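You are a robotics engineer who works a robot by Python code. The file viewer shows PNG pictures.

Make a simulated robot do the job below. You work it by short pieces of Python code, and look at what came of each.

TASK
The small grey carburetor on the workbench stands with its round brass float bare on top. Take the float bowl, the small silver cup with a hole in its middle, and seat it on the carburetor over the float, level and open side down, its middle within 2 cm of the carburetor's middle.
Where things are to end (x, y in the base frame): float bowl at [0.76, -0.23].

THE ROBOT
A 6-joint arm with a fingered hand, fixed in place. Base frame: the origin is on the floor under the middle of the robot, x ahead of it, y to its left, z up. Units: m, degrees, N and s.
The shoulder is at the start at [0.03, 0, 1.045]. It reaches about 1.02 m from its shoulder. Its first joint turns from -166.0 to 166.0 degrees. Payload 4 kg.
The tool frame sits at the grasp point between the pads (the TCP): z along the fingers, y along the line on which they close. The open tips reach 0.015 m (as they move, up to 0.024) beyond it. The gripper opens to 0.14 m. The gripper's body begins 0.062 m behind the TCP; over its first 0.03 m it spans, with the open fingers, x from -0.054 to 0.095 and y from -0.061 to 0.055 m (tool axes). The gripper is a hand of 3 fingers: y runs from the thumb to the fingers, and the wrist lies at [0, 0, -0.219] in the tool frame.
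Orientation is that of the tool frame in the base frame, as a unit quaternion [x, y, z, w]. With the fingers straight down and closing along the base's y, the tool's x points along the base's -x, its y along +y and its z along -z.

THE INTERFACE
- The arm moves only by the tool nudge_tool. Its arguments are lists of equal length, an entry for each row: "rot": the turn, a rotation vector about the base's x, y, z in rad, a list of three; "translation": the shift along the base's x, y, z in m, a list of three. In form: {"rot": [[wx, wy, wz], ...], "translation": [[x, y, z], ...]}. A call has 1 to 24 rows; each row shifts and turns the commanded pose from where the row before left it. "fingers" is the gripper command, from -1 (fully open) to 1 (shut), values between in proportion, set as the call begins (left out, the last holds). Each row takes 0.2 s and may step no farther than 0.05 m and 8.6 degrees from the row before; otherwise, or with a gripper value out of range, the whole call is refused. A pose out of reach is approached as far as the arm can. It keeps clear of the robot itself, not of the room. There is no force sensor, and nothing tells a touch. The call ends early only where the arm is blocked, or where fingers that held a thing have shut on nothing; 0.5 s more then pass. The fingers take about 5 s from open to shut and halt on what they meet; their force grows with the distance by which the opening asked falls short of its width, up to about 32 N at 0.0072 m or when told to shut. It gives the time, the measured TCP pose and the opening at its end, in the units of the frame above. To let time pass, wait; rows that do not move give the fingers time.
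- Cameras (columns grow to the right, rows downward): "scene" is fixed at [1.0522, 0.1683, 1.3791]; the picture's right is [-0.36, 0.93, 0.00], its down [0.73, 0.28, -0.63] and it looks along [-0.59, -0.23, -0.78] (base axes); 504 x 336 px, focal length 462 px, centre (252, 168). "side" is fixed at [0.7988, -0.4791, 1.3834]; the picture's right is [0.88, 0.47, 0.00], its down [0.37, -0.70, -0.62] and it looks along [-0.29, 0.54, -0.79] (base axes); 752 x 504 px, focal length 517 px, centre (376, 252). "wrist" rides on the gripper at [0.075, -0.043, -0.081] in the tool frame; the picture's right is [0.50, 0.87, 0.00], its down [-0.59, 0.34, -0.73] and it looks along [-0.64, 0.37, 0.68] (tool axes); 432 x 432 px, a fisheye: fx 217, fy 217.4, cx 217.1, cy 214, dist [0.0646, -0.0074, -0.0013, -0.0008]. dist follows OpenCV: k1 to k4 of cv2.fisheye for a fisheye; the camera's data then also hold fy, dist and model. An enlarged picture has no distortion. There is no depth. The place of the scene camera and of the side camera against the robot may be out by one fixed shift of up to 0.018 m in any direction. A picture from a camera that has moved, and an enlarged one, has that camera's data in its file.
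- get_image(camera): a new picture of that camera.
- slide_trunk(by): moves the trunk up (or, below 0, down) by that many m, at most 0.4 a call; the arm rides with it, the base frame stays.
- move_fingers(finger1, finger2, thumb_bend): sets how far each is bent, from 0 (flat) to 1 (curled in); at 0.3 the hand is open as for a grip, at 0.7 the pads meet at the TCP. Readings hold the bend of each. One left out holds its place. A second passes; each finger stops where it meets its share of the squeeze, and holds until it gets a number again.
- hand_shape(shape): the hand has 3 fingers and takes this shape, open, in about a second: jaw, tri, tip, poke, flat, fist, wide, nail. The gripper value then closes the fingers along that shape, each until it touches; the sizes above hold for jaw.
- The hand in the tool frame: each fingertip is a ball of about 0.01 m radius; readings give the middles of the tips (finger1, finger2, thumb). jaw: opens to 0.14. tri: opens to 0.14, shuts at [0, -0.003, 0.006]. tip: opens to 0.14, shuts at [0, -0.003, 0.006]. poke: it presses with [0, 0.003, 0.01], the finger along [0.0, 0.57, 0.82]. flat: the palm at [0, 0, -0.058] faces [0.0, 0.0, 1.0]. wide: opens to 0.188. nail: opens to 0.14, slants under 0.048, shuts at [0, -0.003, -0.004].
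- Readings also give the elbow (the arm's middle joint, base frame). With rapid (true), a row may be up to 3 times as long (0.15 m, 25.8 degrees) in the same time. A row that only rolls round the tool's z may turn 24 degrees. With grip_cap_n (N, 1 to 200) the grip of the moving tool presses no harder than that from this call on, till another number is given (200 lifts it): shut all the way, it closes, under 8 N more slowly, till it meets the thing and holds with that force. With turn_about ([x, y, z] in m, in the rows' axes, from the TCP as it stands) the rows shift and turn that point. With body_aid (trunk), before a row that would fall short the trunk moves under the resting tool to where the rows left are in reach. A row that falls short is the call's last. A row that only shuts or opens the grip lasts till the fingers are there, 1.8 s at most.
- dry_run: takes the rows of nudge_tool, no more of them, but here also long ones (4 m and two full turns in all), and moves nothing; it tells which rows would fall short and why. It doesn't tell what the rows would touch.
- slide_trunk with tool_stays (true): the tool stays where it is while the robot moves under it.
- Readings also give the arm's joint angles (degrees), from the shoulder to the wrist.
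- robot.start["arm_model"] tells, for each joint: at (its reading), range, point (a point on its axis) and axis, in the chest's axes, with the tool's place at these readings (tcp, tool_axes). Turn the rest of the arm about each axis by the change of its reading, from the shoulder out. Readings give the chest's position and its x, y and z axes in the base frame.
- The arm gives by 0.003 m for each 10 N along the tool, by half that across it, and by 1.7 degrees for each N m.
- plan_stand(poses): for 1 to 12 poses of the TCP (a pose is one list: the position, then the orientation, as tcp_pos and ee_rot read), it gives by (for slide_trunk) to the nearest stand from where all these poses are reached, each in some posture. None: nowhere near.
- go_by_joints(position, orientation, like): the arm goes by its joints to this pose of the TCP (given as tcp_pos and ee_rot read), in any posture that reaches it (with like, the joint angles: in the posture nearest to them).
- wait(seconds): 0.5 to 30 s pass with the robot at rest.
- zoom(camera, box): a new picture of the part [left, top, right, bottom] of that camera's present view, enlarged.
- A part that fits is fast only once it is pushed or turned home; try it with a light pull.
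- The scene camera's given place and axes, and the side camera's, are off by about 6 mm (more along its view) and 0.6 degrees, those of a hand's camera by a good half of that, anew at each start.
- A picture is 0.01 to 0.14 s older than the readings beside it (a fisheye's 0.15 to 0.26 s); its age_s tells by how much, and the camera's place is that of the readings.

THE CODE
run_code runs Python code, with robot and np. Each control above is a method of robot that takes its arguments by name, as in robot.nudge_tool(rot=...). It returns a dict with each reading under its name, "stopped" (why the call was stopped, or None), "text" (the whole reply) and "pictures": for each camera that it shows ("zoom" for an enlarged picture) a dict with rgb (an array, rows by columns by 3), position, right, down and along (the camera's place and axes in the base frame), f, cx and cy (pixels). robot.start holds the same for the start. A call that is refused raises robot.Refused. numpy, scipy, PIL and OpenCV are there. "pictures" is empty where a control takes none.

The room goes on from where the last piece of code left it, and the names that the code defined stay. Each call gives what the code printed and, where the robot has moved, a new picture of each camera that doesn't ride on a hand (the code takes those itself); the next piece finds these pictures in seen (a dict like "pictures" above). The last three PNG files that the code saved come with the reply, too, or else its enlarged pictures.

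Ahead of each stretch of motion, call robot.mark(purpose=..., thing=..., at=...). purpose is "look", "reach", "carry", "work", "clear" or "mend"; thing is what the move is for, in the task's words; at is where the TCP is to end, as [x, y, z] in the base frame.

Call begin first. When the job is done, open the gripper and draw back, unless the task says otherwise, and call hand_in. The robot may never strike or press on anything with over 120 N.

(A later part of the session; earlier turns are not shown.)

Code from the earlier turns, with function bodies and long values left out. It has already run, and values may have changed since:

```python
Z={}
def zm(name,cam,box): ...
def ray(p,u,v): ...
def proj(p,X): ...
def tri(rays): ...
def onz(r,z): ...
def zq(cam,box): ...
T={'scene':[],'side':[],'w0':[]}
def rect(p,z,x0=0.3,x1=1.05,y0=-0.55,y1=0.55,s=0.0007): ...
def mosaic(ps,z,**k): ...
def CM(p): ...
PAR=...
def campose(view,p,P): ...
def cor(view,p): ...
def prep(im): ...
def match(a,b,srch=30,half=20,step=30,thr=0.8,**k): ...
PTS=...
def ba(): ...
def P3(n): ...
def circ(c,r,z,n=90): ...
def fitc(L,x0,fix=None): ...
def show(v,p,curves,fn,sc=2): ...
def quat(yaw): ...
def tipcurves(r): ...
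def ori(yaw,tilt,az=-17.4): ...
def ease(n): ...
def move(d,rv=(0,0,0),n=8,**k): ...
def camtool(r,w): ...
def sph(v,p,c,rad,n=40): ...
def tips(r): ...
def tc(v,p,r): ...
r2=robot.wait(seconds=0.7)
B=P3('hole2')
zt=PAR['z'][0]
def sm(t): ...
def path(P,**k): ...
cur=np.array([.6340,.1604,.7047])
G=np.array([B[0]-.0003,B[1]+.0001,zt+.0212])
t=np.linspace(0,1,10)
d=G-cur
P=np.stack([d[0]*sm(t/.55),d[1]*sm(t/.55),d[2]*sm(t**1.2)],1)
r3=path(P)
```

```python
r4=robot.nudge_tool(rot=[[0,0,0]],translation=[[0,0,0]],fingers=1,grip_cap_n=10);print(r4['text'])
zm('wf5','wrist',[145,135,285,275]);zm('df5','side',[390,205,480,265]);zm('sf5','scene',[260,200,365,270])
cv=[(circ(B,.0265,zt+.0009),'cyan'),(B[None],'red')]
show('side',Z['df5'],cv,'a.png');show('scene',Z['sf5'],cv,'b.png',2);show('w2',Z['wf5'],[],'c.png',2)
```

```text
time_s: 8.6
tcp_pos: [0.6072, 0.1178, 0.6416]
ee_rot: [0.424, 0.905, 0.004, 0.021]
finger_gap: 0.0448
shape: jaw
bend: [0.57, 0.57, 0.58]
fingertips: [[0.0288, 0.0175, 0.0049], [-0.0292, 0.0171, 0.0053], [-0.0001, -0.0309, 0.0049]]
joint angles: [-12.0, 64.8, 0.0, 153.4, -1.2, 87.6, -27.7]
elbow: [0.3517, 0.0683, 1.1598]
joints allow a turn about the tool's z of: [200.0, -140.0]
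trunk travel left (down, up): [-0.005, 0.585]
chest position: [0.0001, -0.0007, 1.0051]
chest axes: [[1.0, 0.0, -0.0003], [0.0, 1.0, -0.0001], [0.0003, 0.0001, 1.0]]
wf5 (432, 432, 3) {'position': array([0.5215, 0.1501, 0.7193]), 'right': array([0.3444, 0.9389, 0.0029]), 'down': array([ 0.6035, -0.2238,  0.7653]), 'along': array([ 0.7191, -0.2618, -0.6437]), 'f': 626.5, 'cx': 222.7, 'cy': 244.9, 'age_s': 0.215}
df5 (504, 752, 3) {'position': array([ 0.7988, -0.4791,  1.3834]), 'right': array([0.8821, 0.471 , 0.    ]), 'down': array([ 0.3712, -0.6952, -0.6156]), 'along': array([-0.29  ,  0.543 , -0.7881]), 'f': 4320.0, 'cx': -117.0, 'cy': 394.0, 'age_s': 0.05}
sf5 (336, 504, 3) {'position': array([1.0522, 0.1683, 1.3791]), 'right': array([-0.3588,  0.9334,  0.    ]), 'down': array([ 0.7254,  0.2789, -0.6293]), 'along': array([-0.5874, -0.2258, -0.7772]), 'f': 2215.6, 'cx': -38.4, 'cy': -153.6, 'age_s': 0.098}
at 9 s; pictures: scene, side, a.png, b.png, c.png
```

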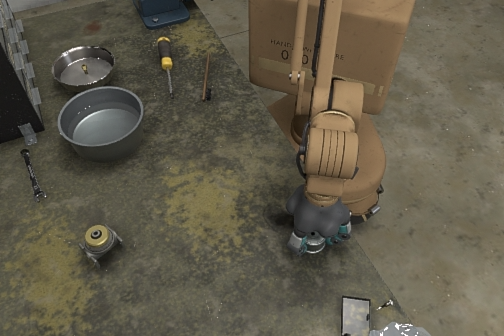

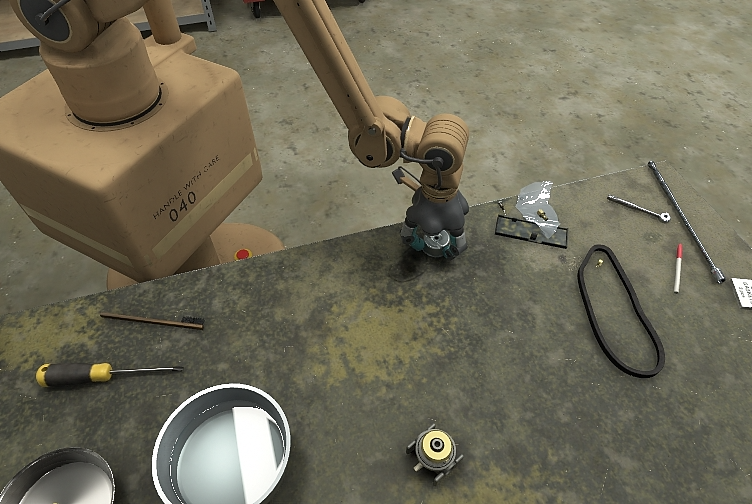

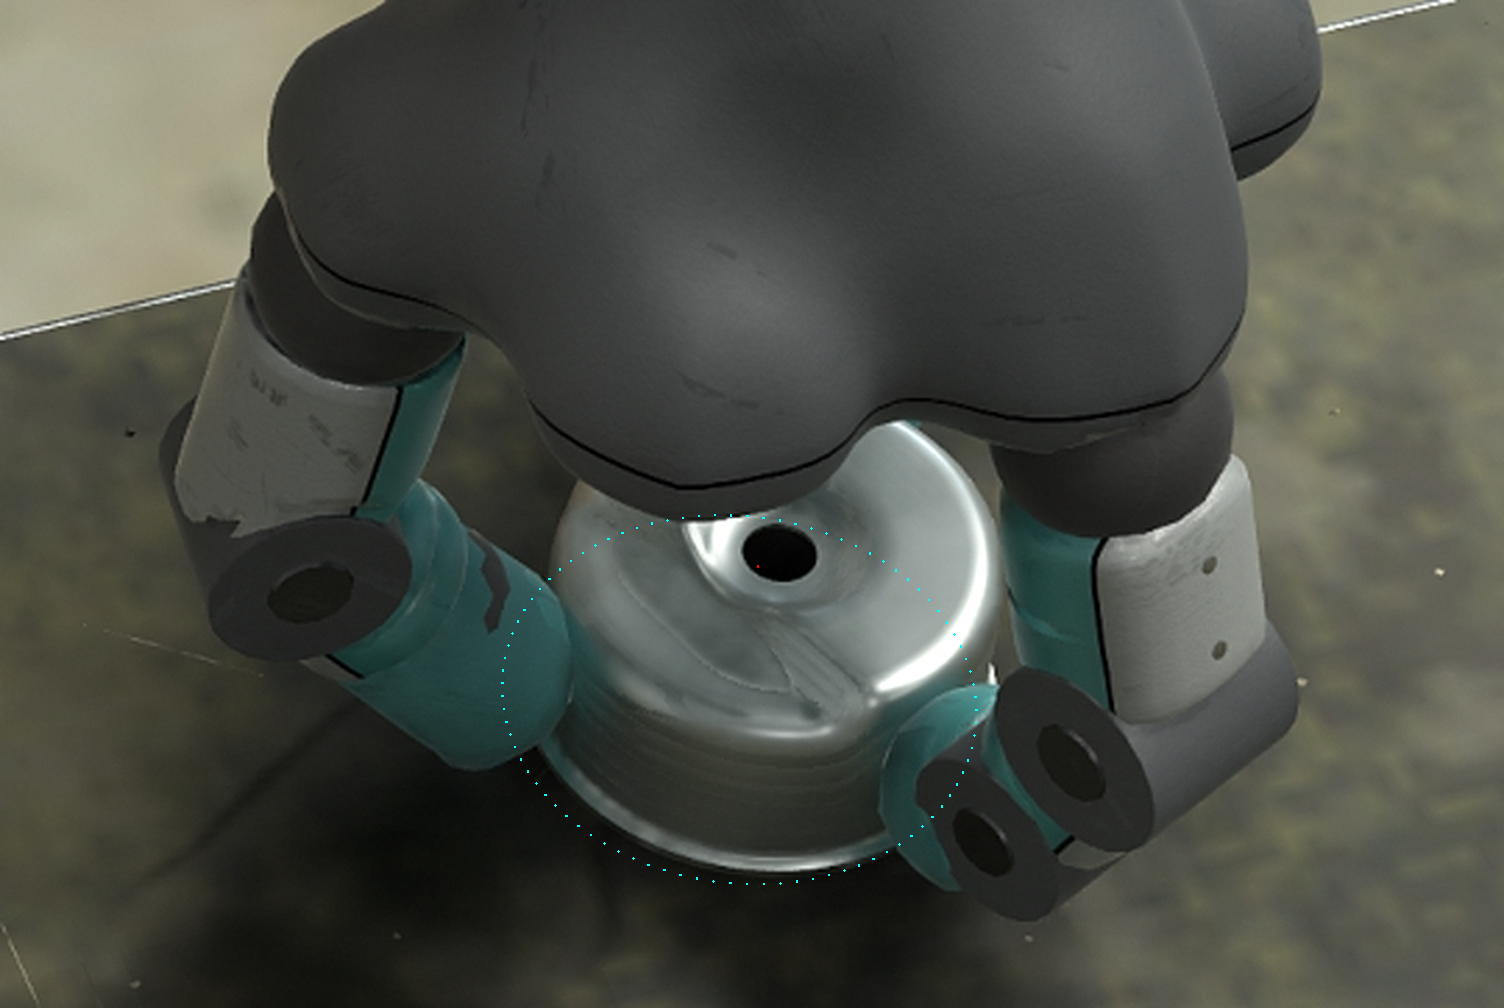

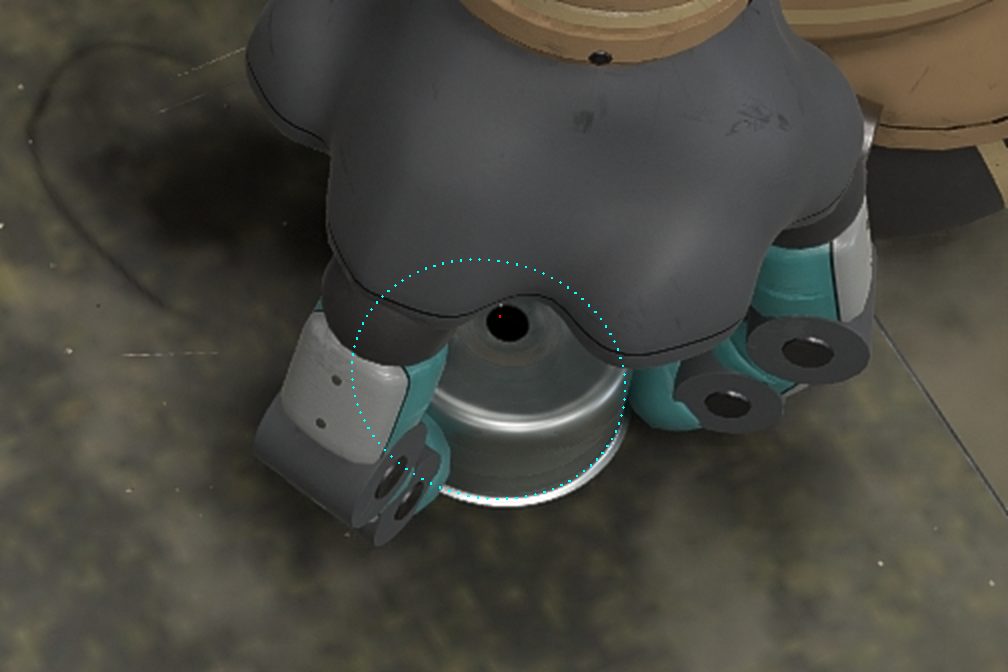

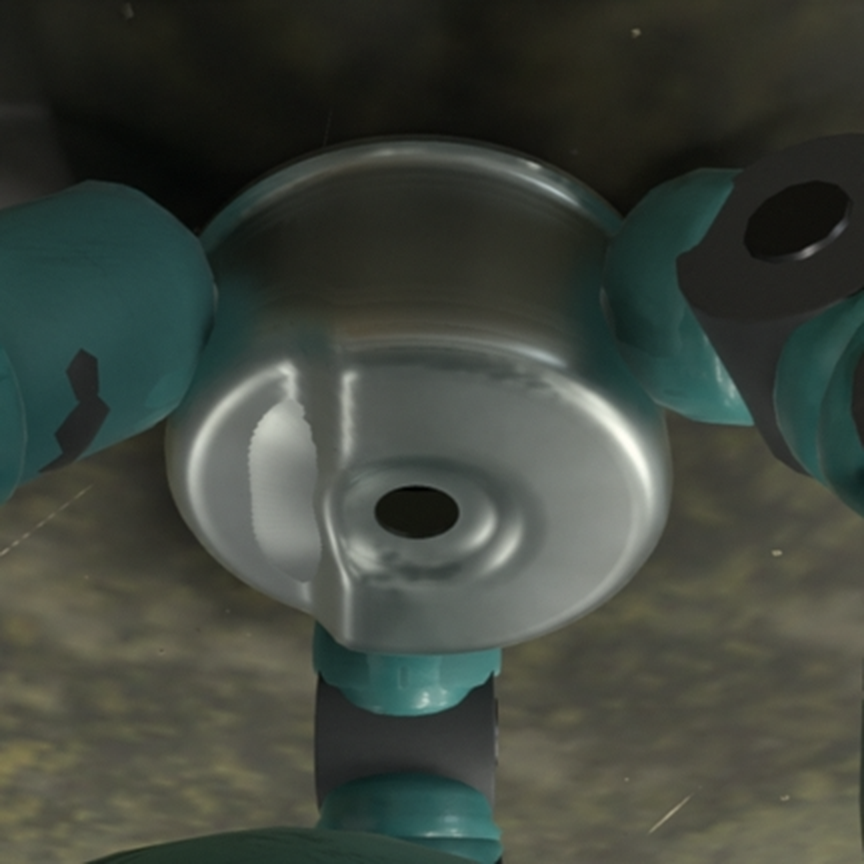

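```python
T['w2']=[zq('wrist',b) for b in([20,50,140,170],[100,20,220,140],[190,40,310,160],[130,80,300,160],[110,190,190,290],[245,190,325,290])]
PAR['w2']=np.zeros(6)
kk=dict(x0=.45,x1=.85,y0=-.08,y1=.3,s=.0004)
match('w2','w1',step=12,srch=12,half=18,thr=.75,**kk);match('w2','side',step=12,srch=12,half=18,thr=.75,**kk)
PTS['hole3']=[('scene',Z['sf5'],253.9,161.9),('side',Z['df5'],390.1,276.6),('w2',Z['wf5'],208.7,256.1)]
ba()
C=P3('post');B3=P3('hole3');zt=PAR['z'][0]
rim=[('side',Z['df5'],2,[(560,780),(640,842),(780,872),(880,856)]),('scene',Z['sf5'],2,[(445,494),(505,507),(570,492),(620,440)]),('w2',Z['wf5'],2,[(203,230),(280,167),(416,136),(540,163),(622,220)])]
print('rim',fitc(rim,[B3[0],B3[1],zt,.027]))
zm('sc2','scene',[63,208,135,280]);zm('dc2','side',[396,410,476,490])
zf=C[2]-.0212
cv=[(C[None],'red'),(circ(C,.0273,zf),'cyan'),(circ(C,.0245,zf),'lime'),(circ(C,.0208,C[2]-.006),'red')]
show('scene',Z['sc2'],cv,'a.png',3);show('side',Z['dc2'],cv,'b.png',2)
```

```text
w2 w1 487
w2 side 660
z [0.6204] +- [0.0028]
shift [-0.0038  0.0042 -0.0009] +- [0.0034 0.0034 0.0042]
scene [-0.0024 -0.0009 -0.0011 -0.0088  0.0018  0.0035] +- [0.003  0.0029 0.0039 0.0002 0.0021 0.0026]
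side [ 0.0006 -0.0024  0.0086  0.0019  0.0032 -0.0004] +- [0.0031 0.0029 0.004  0.0002 0.0021 0.0026]
mount [ 0.0041 -0.0014 -0.0049 -0.0008 -0.0019 -0.0016] +- [0.0011 0.0019 0.0021 0.0018 0.0028 0.0026]
w0 [-0.0006 -0.0005 -0.0009 -0.001  -0.001  -0.0002] +- [0.0007 0.0008 0.0007 0.0018 0.0018 0.0027]
w1 [-0.0003  0.0001  0.0003 -0.002   0.0001  0.0007] +- [0.0006 0.0006 0.0005 0.0018 0.0018 0.0027]
w2 [ 0.001   0.0003  0.0007  0.0017 -0.0001 -0.001 ] +- [0.0006 0.0006 0.0006 0.0018 0.0018 0.0027]
('scene', 'side') median err mm 0.05187716871245933
('w0', 'side') median err mm 0.09187639402573868
('w0', 'scene') median err mm 0.08732713614361834
('w1', 'side') median err mm 0.09029385786587661
('w1', 'w0') median err mm 0.1000281867081436
('w2', 'w1') median err mm 0.08607369150005358
('w2', 'side') median err mm 0.07963524727722458
hole (array([0.6336, 0.1626, 0.6443]), [array([-0., -0.,  0.]), array([0.0001, 0.    , 0.    ]), array([-0.0001, -0.    , -0.    ])])
post (array([ 0.7611, -0.2316,  0.6782]), [array([-0.0001,  0.    ,  0.    ]), array([ 0.0001, -0.    , -0.    ])])
hole2 (array([0.6059, 0.1189, 0.6442]), [array([-0.,  0.,  0.]), array([ 0., -0., -0.]), array([ 0., -0.,  0.])])
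hole3 (array([0.6075, 0.1208, 0.6454]), [array([ 0., -0., -0.]), array([0.    , 0.0001, 0.0001]), array([-0.0001, -0.0001, -0.0001])])
rim (array([0.6073, 0.1207, 0.6217, 0.0263]), np.float64(0.0003576033582930564))
sc2 (336, 504, 3) {'position': array([1.0522, 0.1683, 1.3791]), 'right': array([-0.3588,  0.9334,  0.    ]), 'down': array([ 0.7254,  0.2789, -0.6293]), 'along': array([-0.5874, -0.2258, -0.7772]), 'f': 2154.0, 'cx': 966.0, 'cy': -186.7, 'age_s': 0.098}
dc2 (504, 752, 3) {'position': array([ 0.7988, -0.4791,  1.3834]), 'right': array([0.8821, 0.471 , 0.    ]), 'down': array([ 0.3712, -0.6952, -0.6156]), 'along': array([-0.29  ,  0.543 , -0.7881]), 'f': 3257.2, 'cx': -2.0, 'cy': -995.4, 'age_s': 0.05}
at 9 s; pictures: a.png, b.png
```

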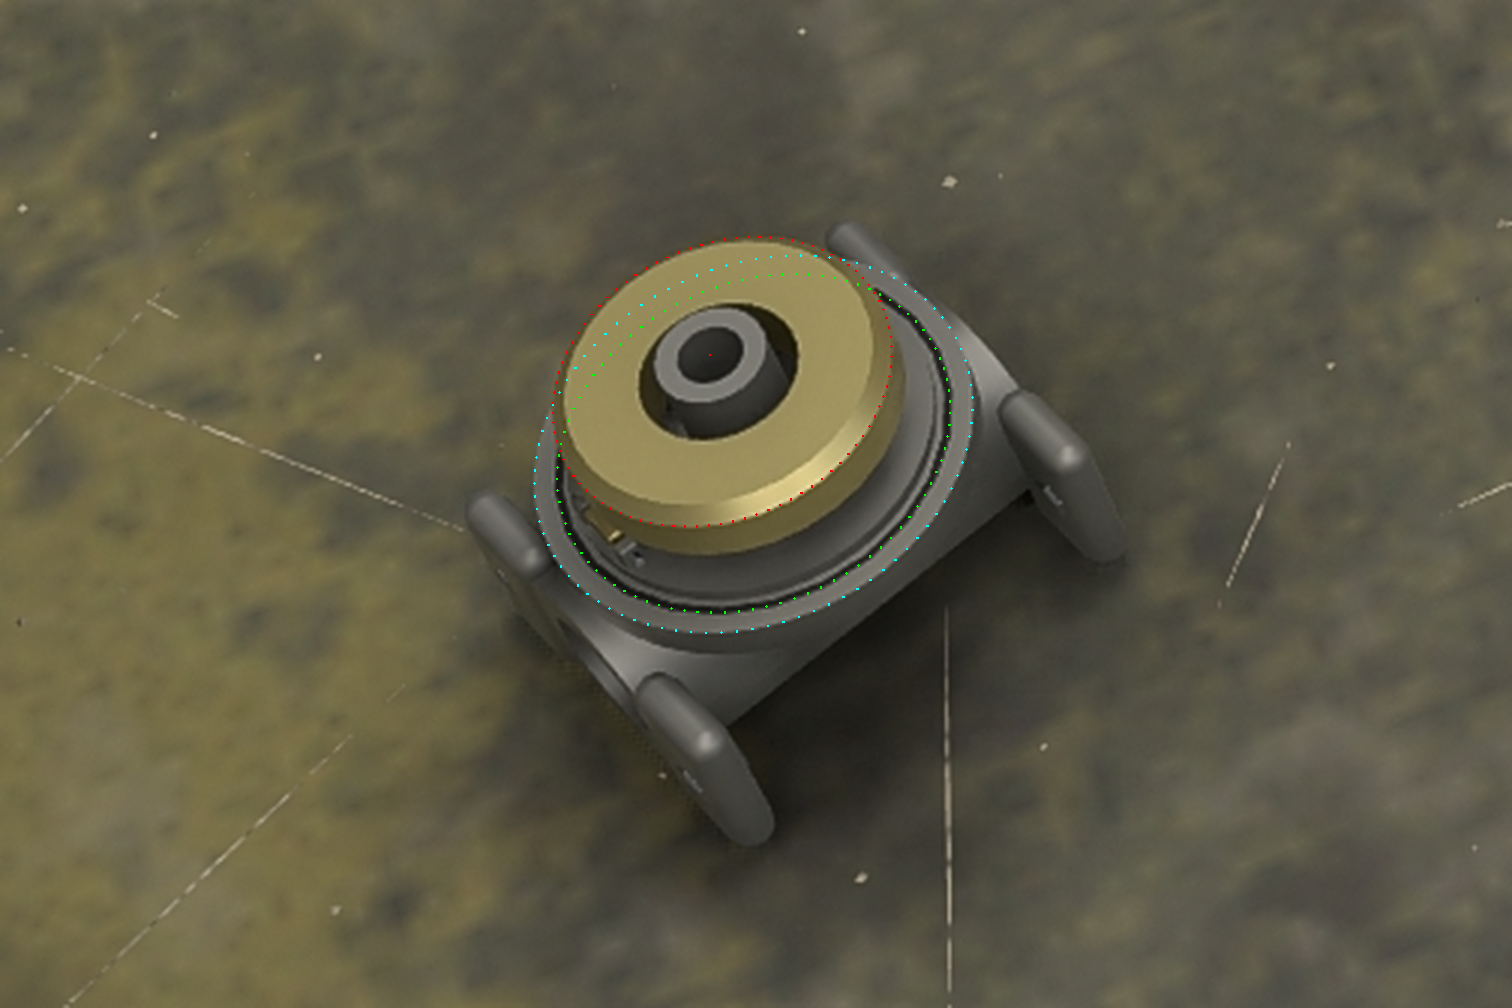

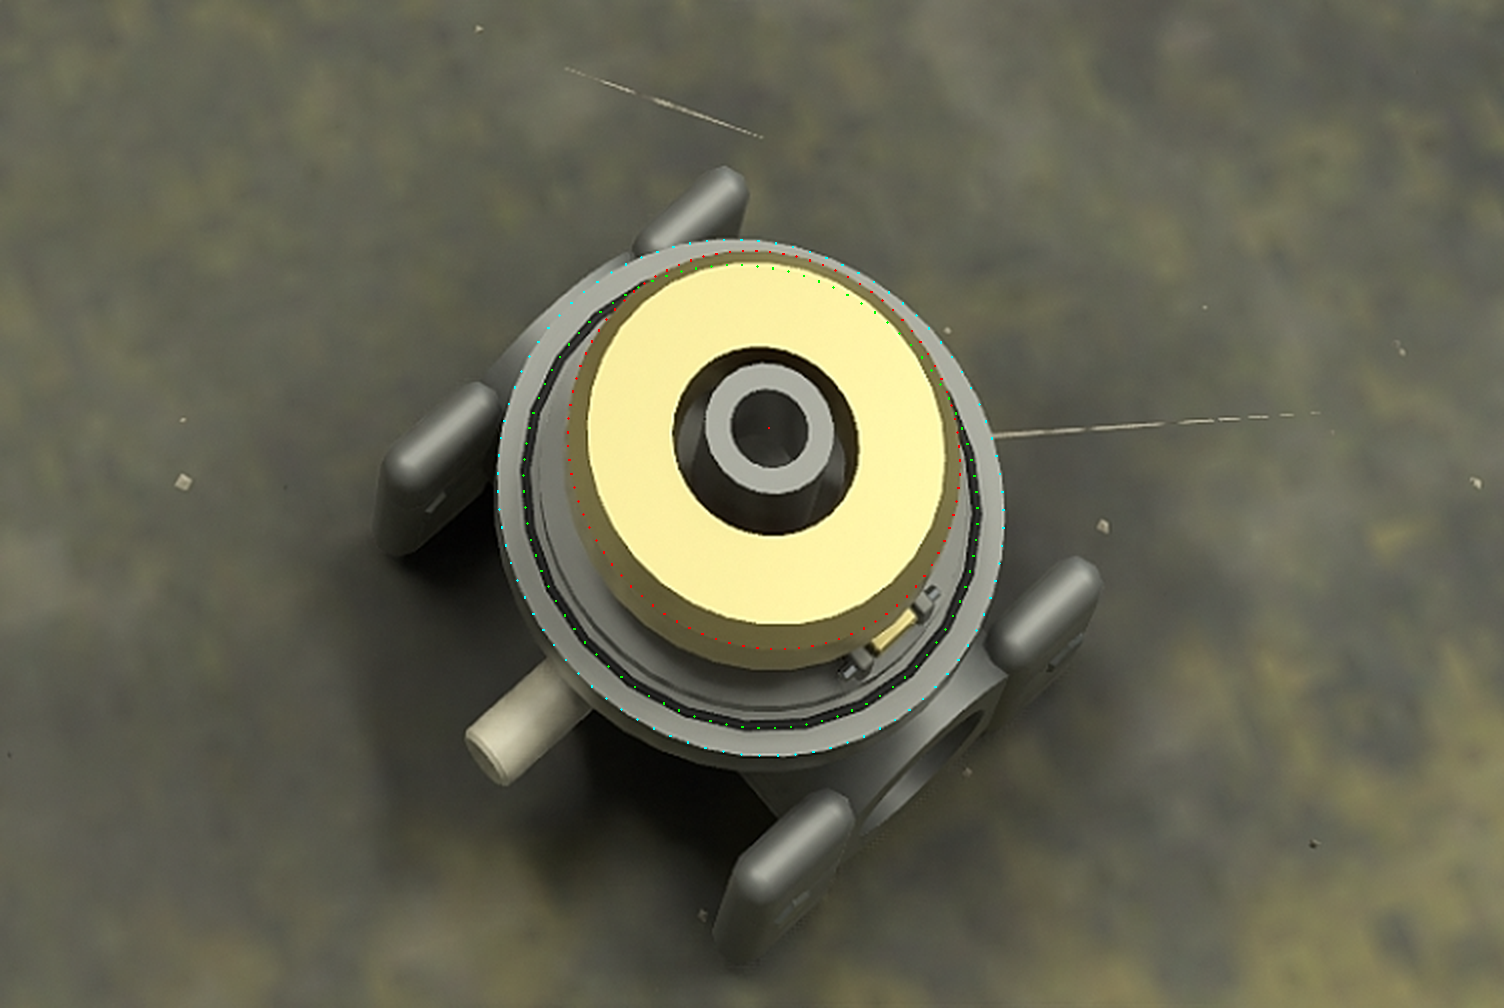

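```python
pc=cor('w2',Z['wf5']);Mc=CM(pc)
hole_c=Mc.T@(B3-pc['position']);axis_c=Mc.T@np.array([0,0,1.])
d=np.array([C[0]-B3[0]+.0001,C[1]-B3[1],C[2]+.012-(B3[2]-.0238)])
t=np.linspace(0,1,23);s=sm((t-.1)/.8)
P=np.stack([d[0]*s,d[1]*s,.095*sm(t/.38)+(d[2]-.095)*sm((t-.7)/.3)],1)
P=np.vstack([P,P[-1]])
dd=np.diff(P,axis=0);print(np.linalg.norm(dd,axis=1).max())
dr=robot.dry_run(rot=[[0,0,0]]*24,translation=dd.tolist()+[[0,0,-.037]])['text'];print(dr)
if dr.startswith('every row'):
    robot.mark(purpose='carry',thing='float bowl',at=(np.array(r4['tcp_pos'])+d-[0,0,.033]).tolist())
    r5=path(P)
    zm('wf6','wrist',[145,135,285,275]);zm('wg6','wrist',[140,95,290,245]);zm('sf6','scene',[45,195,135,275])
    show('scene',Z['sf6'],[],'a.png',3);show('w3',Z['wf6'],[],'b.png',2);show('w3',Z['wg6'],cv,'c.png',3)
```

```text
0.03262142341965819
every row is in reach
fingertips at the last pose, as now bent (base frame): [[0.755, -0.201, 0.668], [0.792, -0.245, 0.671], [0.737, -0.253, 0.668]]
time_s: 13.3
tcp_pos: [0.7596, -0.2339, 0.7106]
ee_rot: [0.424, 0.905, 0.005, 0.026]
finger_gap: 0.0448
shape: jaw
bend: [0.57, 0.57, 0.58]
fingertips: [[0.0288, 0.0175, 0.0049], [-0.0292, 0.0171, 0.0053], [-0.0001, -0.0309, 0.0049]]
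joint angles: [17.8, 77.8, 0.0, 117.1, 0.1, 86.9, -57.7]
elbow: [0.3703, -0.1112, 1.0838]
joints allow a turn about the tool's z of: [230.0, -110.0]
trunk travel left (down, up): [-0.005, 0.585]
chest position: [0.0001, -0.0008, 1.0052]
chest axes: [[1.0, 0.0, -0.0003], [0.0, 1.0, 0.0], [0.0003, 0.0, 1.0]]
wf6 (432, 432, 3) {'position': array([ 0.6742, -0.2016,  0.7875]), 'right': array([0.3437, 0.9391, 0.0052]), 'down': array([ 0.5987, -0.2233,  0.7692]), 'along': array([ 0.7236, -0.2614, -0.6389]), 'f': 626.5, 'cx': 222.7, 'cy': 244.9, 'age_s': 0.225}
wg6 (432, 432, 3) {'position': array([ 0.6742, -0.2016,  0.7875]), 'right': array([0.3437, 0.9391, 0.0052]), 'down': array([ 0.5987, -0.2233,  0.7692]), 'along': array([ 0.7236, -0.2614, -0.6389]), 'f': 552.9, 'cx': 222.4, 'cy': 346.2, 'age_s': 0.225}
sf6 (336, 504, 3) {'position': array([1.0522, 0.1683, 1.3791]), 'right': array([-0.3588,  0.9334,  0.    ]), 'down': array([ 0.7254,  0.2789, -0.6293]), 'along': array([-0.5874, -0.2258, -0.7772]), 'f': 1938.6, 'cx': 932.4, 'cy': -113.4, 'age_s': 0.075}
at 13 s; pictures: scene, side, a.png, b.png, c.png
```

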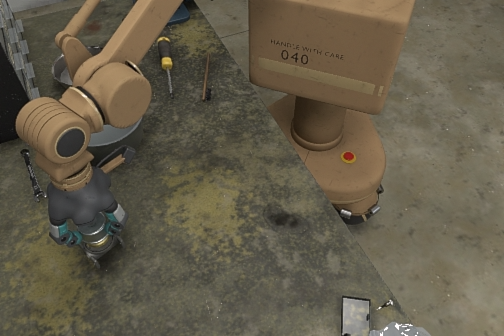

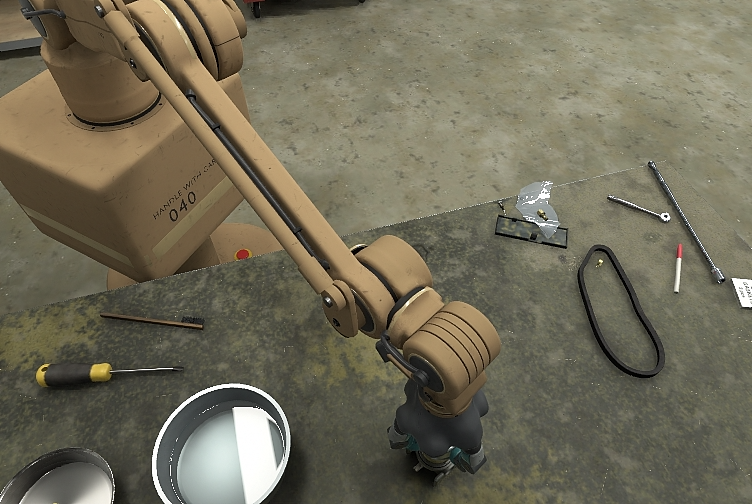

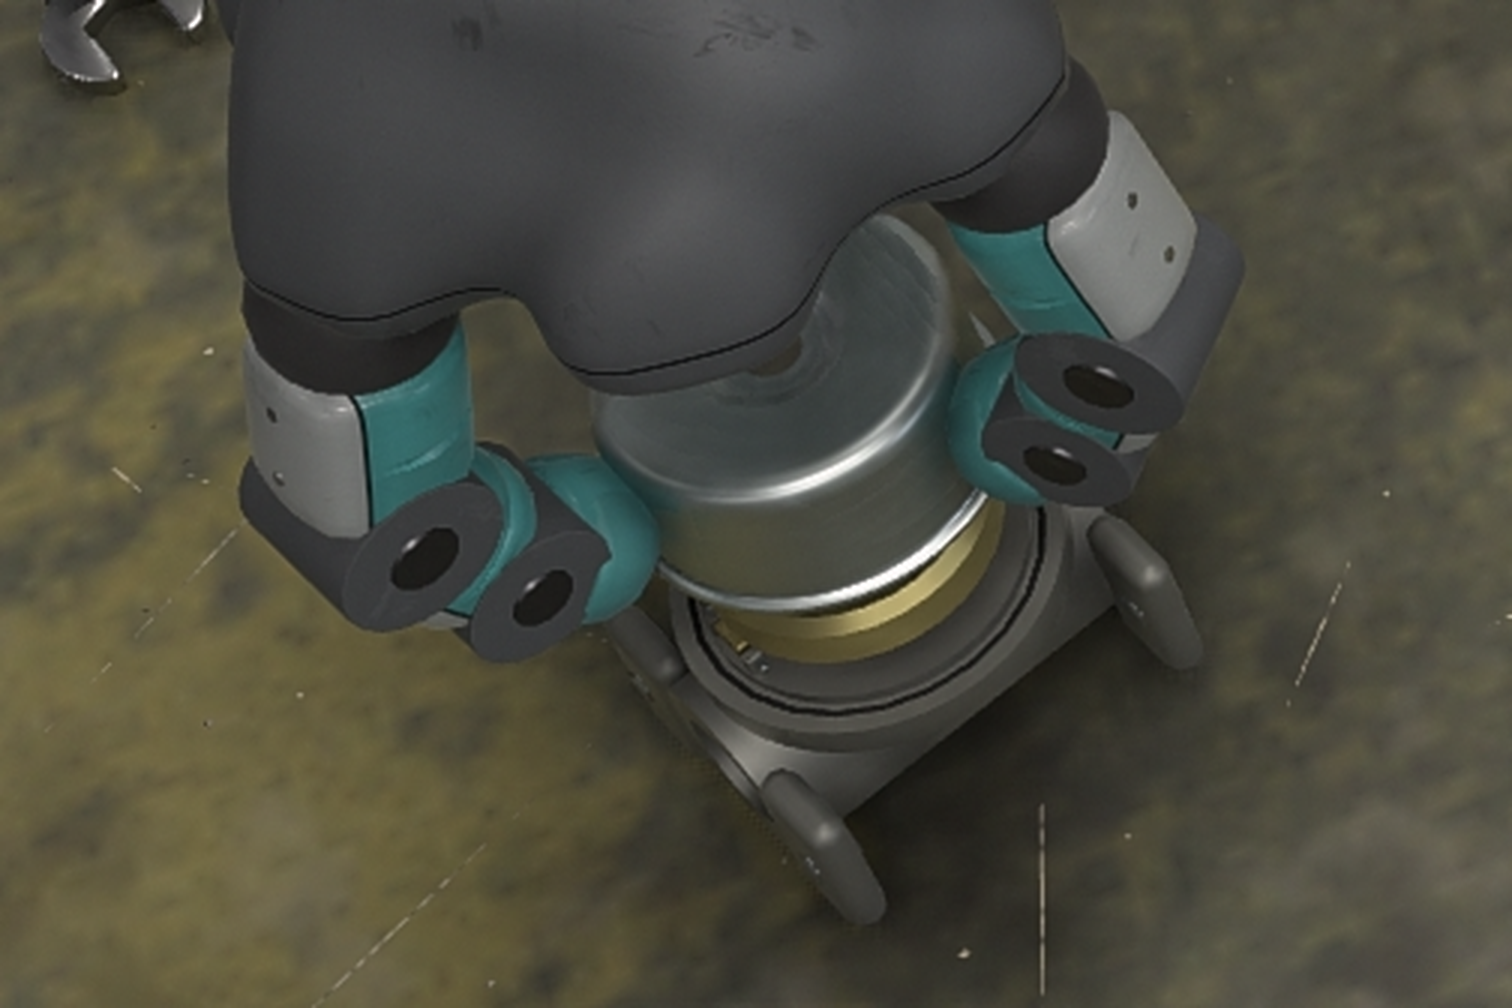

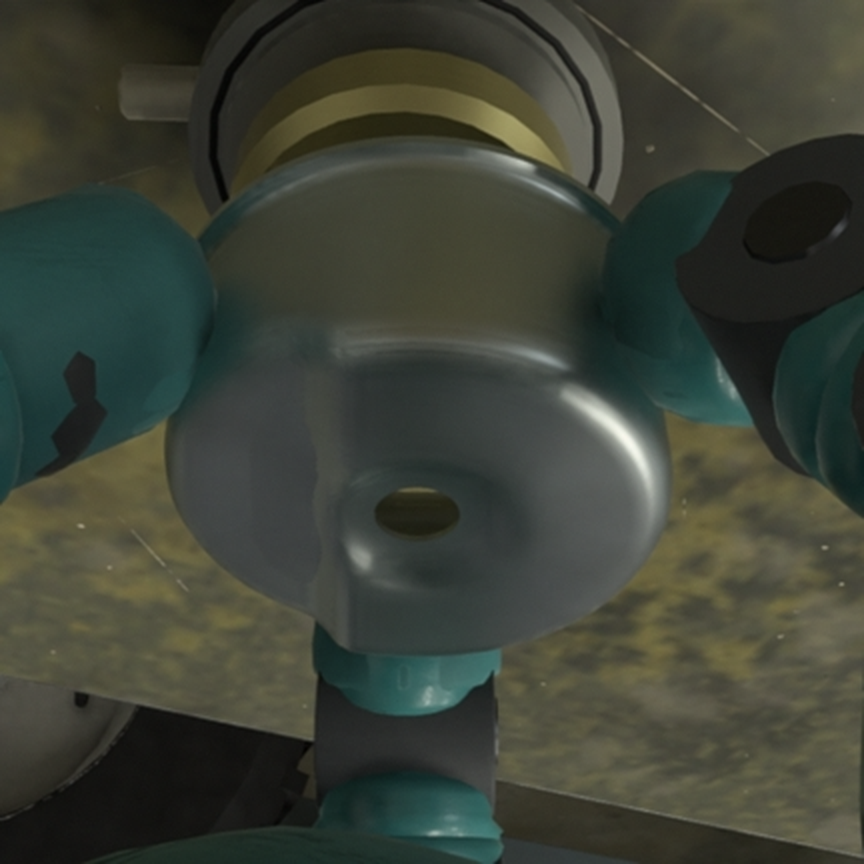

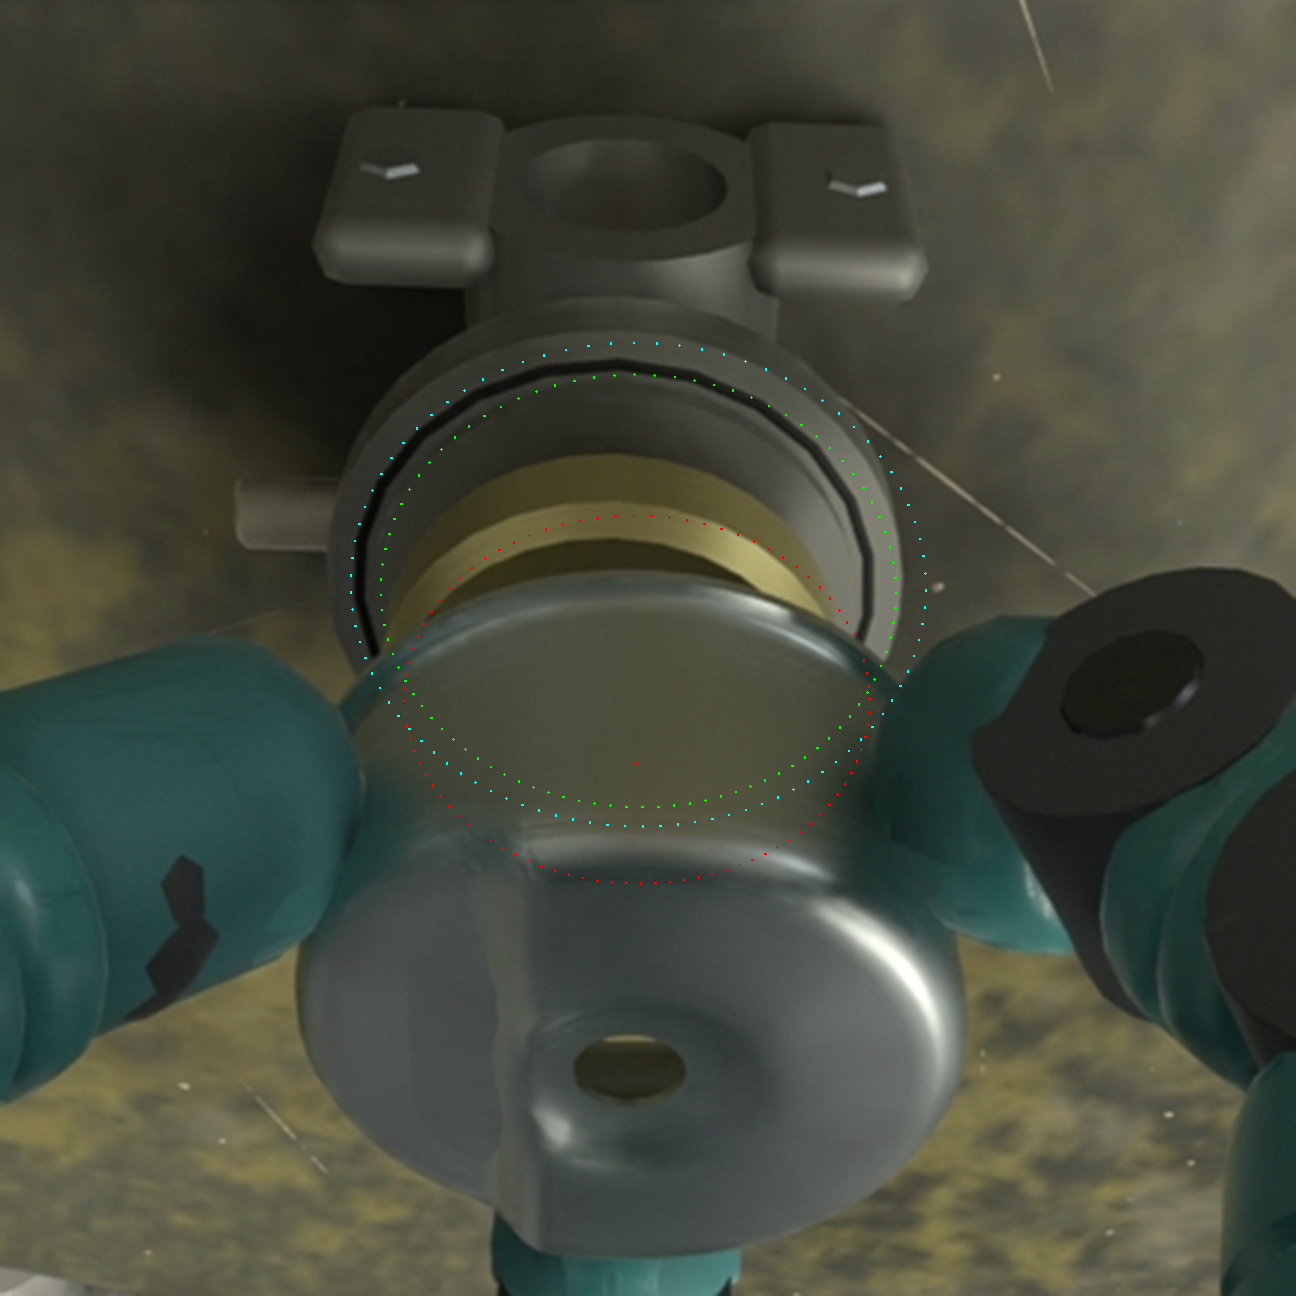

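```python
def reg(v):
    T[v]=[zq('wrist',b) for b in([20,50,140,170],[100,10,220,130],[200,10,320,130],[280,50,400,170],[110,190,190,270],[245,190,325,270])]
    PAR[v]=np.zeros(6)
    kk=dict(x0=.55,x1=1.0,y0=-.5,y1=.05,s=.0005)
    match(v,'scene',step=16,srch=12,half=18,thr=.78,**kk);match(v,'side',step=16,srch=12,half=18,thr=.78,**kk)
    ba()
reg('w3')
def bowl(v):
    pc=cor('w2',Z['wf5']);Mc=CM(pc);h=Mc.T@(P3('hole3')-pc['position']);a=Mc.T@np.array([0.005,0.003,1.])
    p=cor(v,T[v][0]);M=CM(p);return p['position']+M@h,M@a
C=P3('post');zf=C[2]-.0212;h,a=bowl('w3');bot=h-.0238*a;print('hole',h,'axis',a,'bottom',bot,'seat',C[:2],zf)
cv=[(circ(C,.0273,zf),'cyan'),(circ(C,.0208,C[2]-.006),'red')]
def rimc(h,a):
    P=circ([0,0],.0263,0);P[:,2]=-P[:,:2]@a[:2];return P+h-.0233*a
zm('df6','side',[396,410,476,490])
cb=[(rimc(h,a),'yellow'),(circ(h,.004,h[2],20),'yellow')]
show('scene',Z['sf6'],cv+cb,'a.png',3);show('side',Z['df6'],cv+cb,'b.png',2);show('w3',Z['wg6'],cv+cb,'c.png',3)
```

```text
w3 scene 565
w3 side 398
z [0.6197] +- [0.0027]
shift [-0.004   0.0026 -0.0005] +- [0.0032 0.0031 0.0041]
scene [-0.0029 -0.0003 -0.0023 -0.0088  0.0036  0.0058] +- [0.0029 0.0028 0.0037 0.0002 0.0012 0.0015]
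side [-0.0007 -0.0026  0.0082  0.0019  0.0051  0.0019] +- [0.003  0.0028 0.0037 0.0002 0.0012 0.0015]
mount [ 0.0042 -0.0014 -0.0047 -0.0012 -0.0037 -0.0002] +- [0.0011 0.0019 0.0021 0.0016 0.0023 0.0021]
w0 [-0.0006 -0.0004 -0.0007 -0.001  -0.0007 -0.0009] +- [0.0007 0.0008 0.0005 0.0016 0.0016 0.0023]
w1 [-0.0004 -0.0002 -0.     -0.0019  0.0004 -0.    ] +- [0.0005 0.0005 0.0004 0.0016 0.0016 0.0023]
w2 [ 0.0008  0.      0.0003  0.0019  0.0002 -0.0017] +- [0.0005 0.0005 0.0004 0.0016 0.0016 0.0023]
w3 [ 0.0002  0.0006  0.0005 -0.0007 -0.001  -0.0012] +- [0.0007 0.0007 0.0004 0.0016 0.0016 0.0023]
('scene', 'side') median err mm 0.052917563384540366
('w0', 'side') median err mm 0.09313603886843642
('w0', 'scene') median err mm 0.08981505505176181
('w1', 'side') median err mm 0.08905397674621544
('w1', 'w0') median err mm 0.09988485271516731
('w2', 'w1') median err mm 0.08591063392037039
('w2', 'side') median err mm 0.0799771109187813
('w3', 'scene') median err mm 0.08025272358831395
('w3', 'side') median err mm 0.06838676089522348
hole (array([0.6338, 0.1621, 0.6436]), [array([-0., -0.,  0.]), array([0.0001, 0.    , 0.    ]), array([-0.0001, -0.    , -0.    ])])
post (array([ 0.7604, -0.2333,  0.6775]), [array([-0.0001,  0.    ,  0.    ]), array([ 0.0001, -0.    , -0.    ])])
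hole2 (array([0.606 , 0.1184, 0.6435]), [array([-0.,  0.,  0.]), array([ 0., -0., -0.]), array([ 0., -0.,  0.])])
hole3 (array([0.6076, 0.1203, 0.6447]), [array([ 0., -0., -0.]), array([0.    , 0.0001, 0.0001]), array([-0.0001, -0.0001, -0.0001])])
hole [ 0.7604 -0.231   0.7139] axis [-0.0028  0.0056  1.    ] bottom [ 0.7604 -0.2311  0.6901] seat [ 0.7604 -0.2333] 0.6563217433802916
df6 (504, 752, 3) {'position': array([ 0.7988, -0.4791,  1.3834]), 'right': array([0.8821, 0.471 , 0.    ]), 'down': array([ 0.3712, -0.6952, -0.6156]), 'along': array([-0.29  ,  0.543 , -0.7881]), 'f': 3257.2, 'cx': -2.0, 'cy': -995.4, 'age_s': 0.094}
at 13 s; pictures: a.png, b.png, c.png
```

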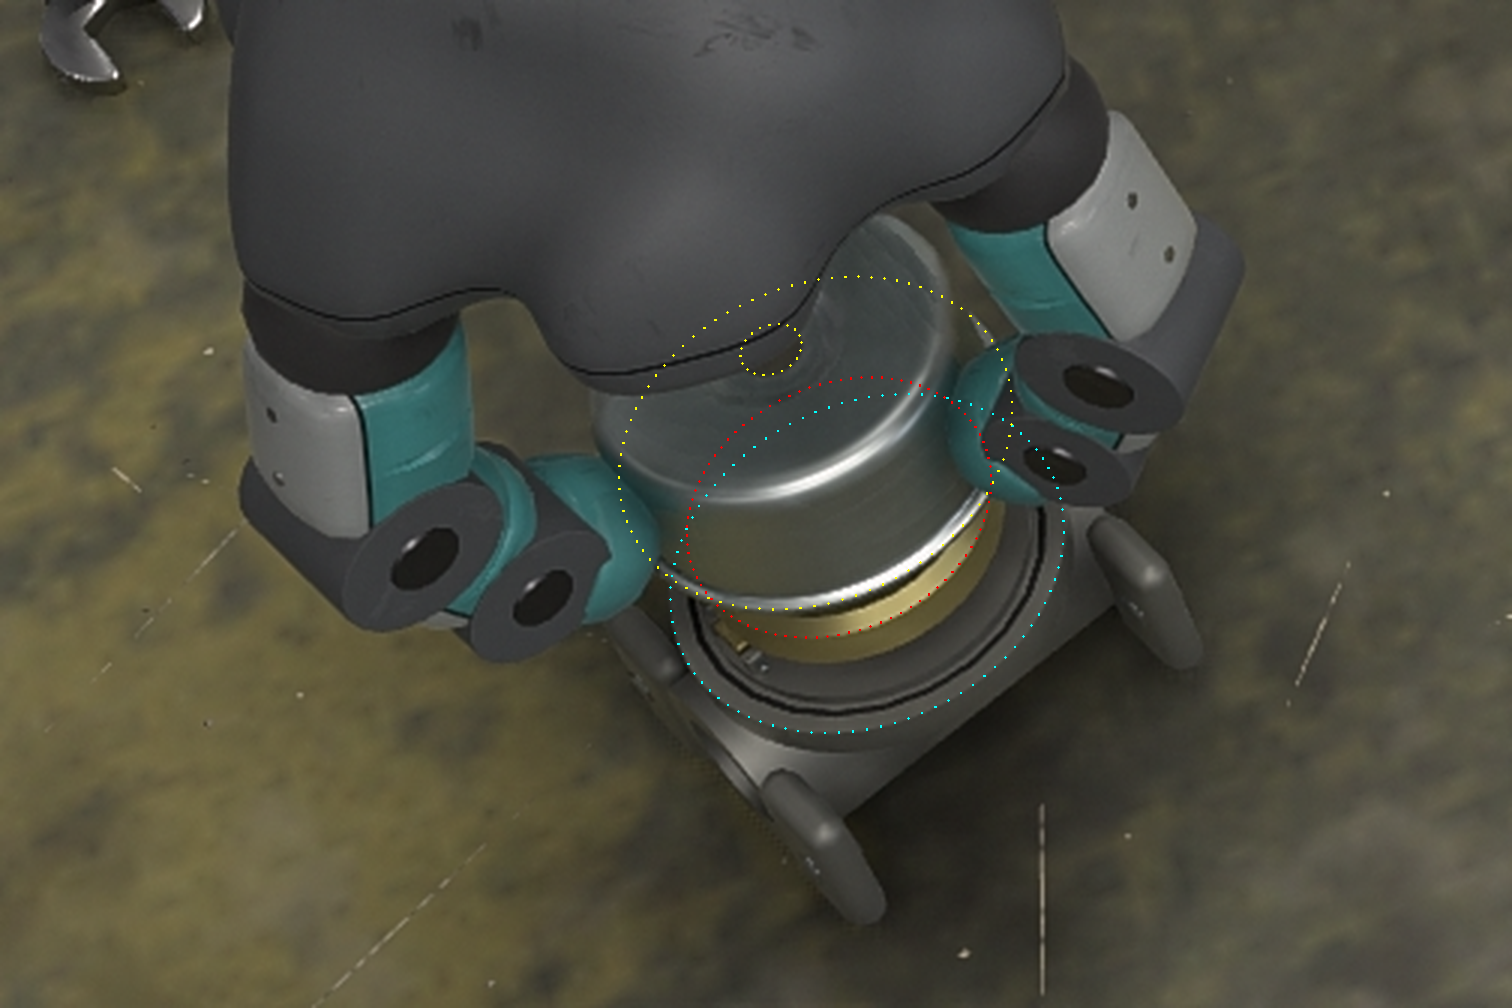

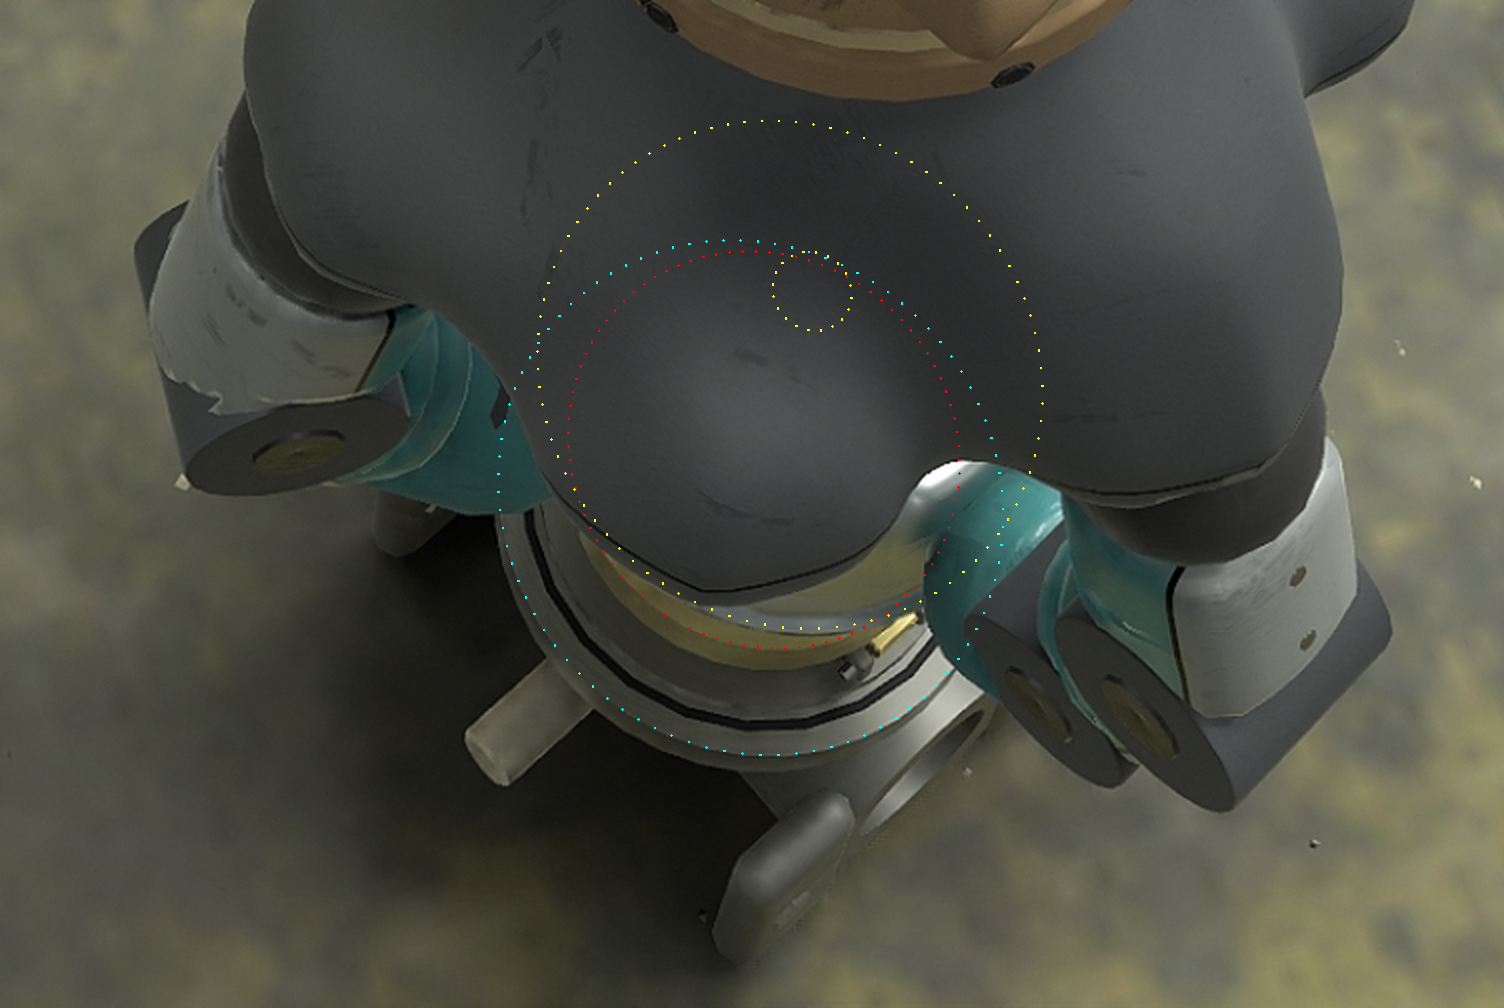

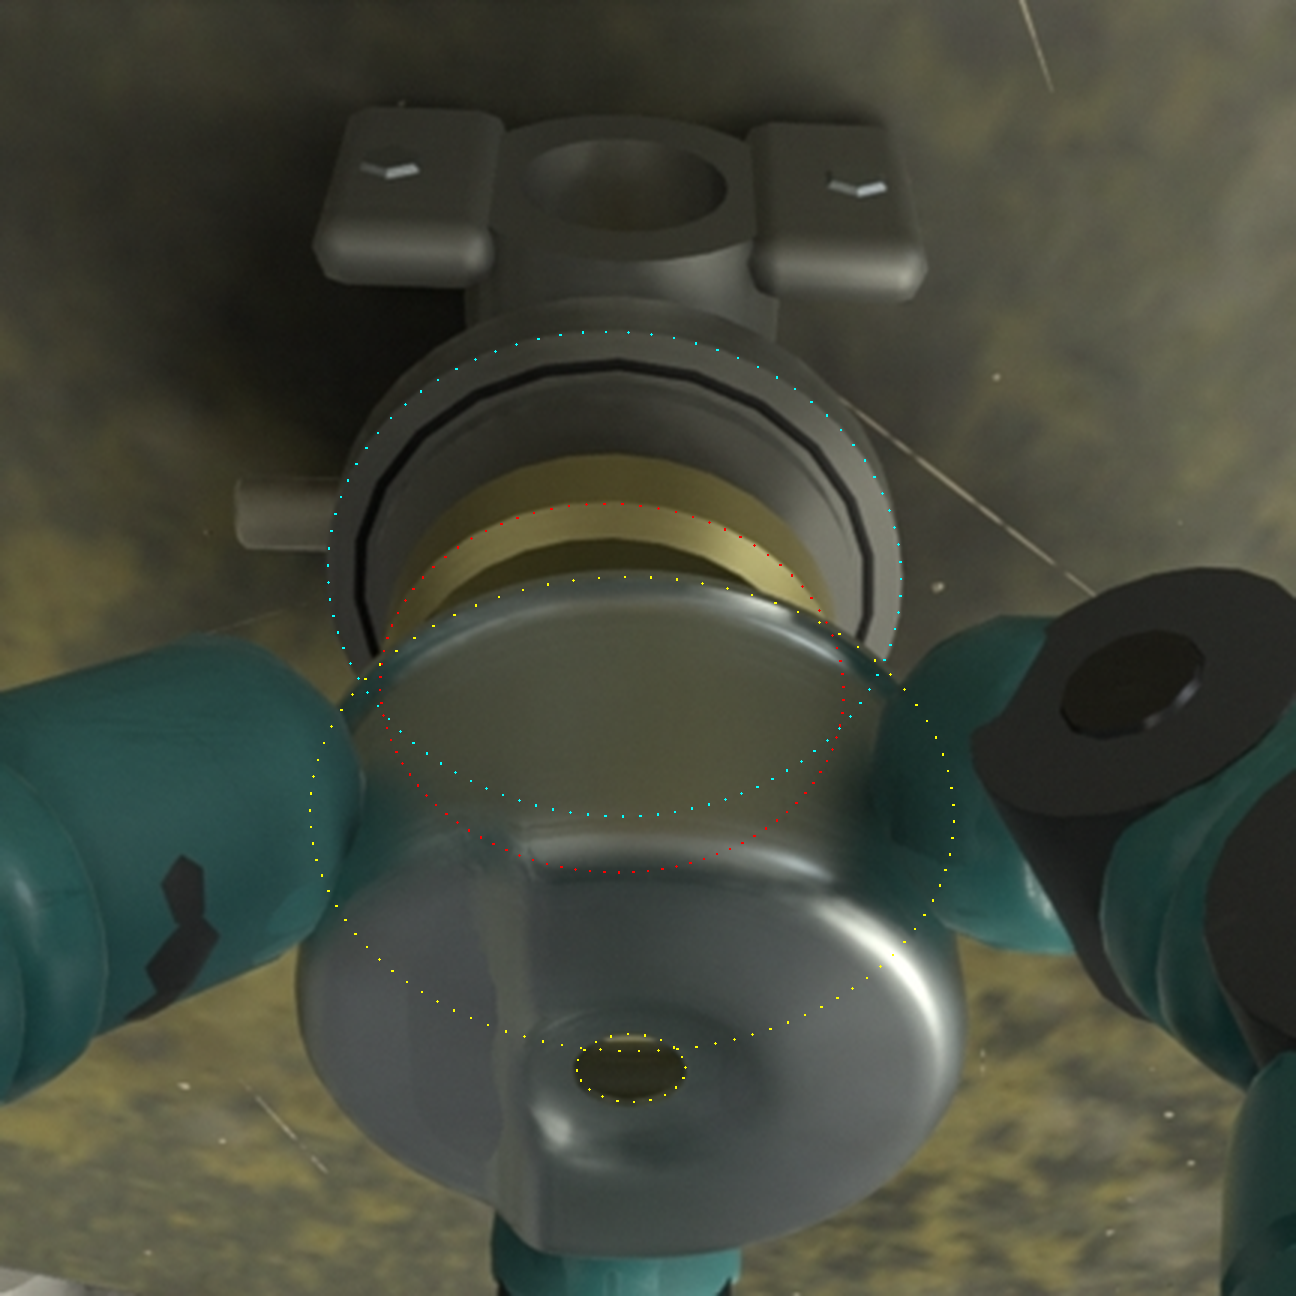

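```python
t=np.linspace(0,1,7)
P=np.stack([0*t,-.0021*sm(t/.5),-.025*sm(t)],1);P=np.vstack([P,P[-1]])
r6=path(P)
import io,contextlib
def check(v):
    global C,zf
    with contextlib.redirect_stdout(io.StringIO()):
        reg(v)
        zm(v+'w','wrist',[140,115,290,265]);zm(v+'s','scene',[55,205,135,275]);zm(v+'d','side',[396,410,476,490])
    C=P3('post');zf=C[2]-.0212;h,a=bowl(v);print('hole',h,'axis',a,'bottom',h-.0238*a,'seat',C[:2],zf)
    cv=[(circ(C,.0273,zf),'cyan'),(rimc(h,a),'yellow'),(circ(h,.004,h[2],20),'yellow')]
    show('scene',Z[v+'s'],cv,'a.png',3);show('side',Z[v+'d'],cv,'b.png',2);show(v,Z[v+'w'],cv,'c.png',3)
check('w4')
```

```text
time_s: 14.9
tcp_pos: [0.7611, -0.2359, 0.6849]
ee_rot: [0.424, 0.905, 0.005, 0.026]
finger_gap: 0.0448
shape: jaw
bend: [0.57, 0.57, 0.58]
fingertips: [[0.0288, 0.0175, 0.0049], [-0.0292, 0.0171, 0.0053], [-0.0001, -0.0309, 0.0049]]
joint angles: [18.0, 81.1, 0.0, 118.1, 0.2, 86.9, -57.8]
elbow: [0.3715, -0.1111, 1.0623]
joints allow a turn about the tool's z of: [230.0, -110.0]
trunk travel left (down, up): [-0.005, 0.585]
chest position: [0.0002, -0.0009, 1.0052]
chest axes: [[1.0, 0.0, -0.0004], [0.0, 1.0, 0.0001], [0.0004, -0.0001, 1.0]]
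hole [ 0.7609 -0.2334  0.6887] axis [-0.0033  0.0061  1.    ] bottom [ 0.761  -0.2336  0.6649] seat [ 0.7607 -0.2334] 0.6562035571200941
at 15 s; pictures: scene, side, a.png, b.png, c.png
```

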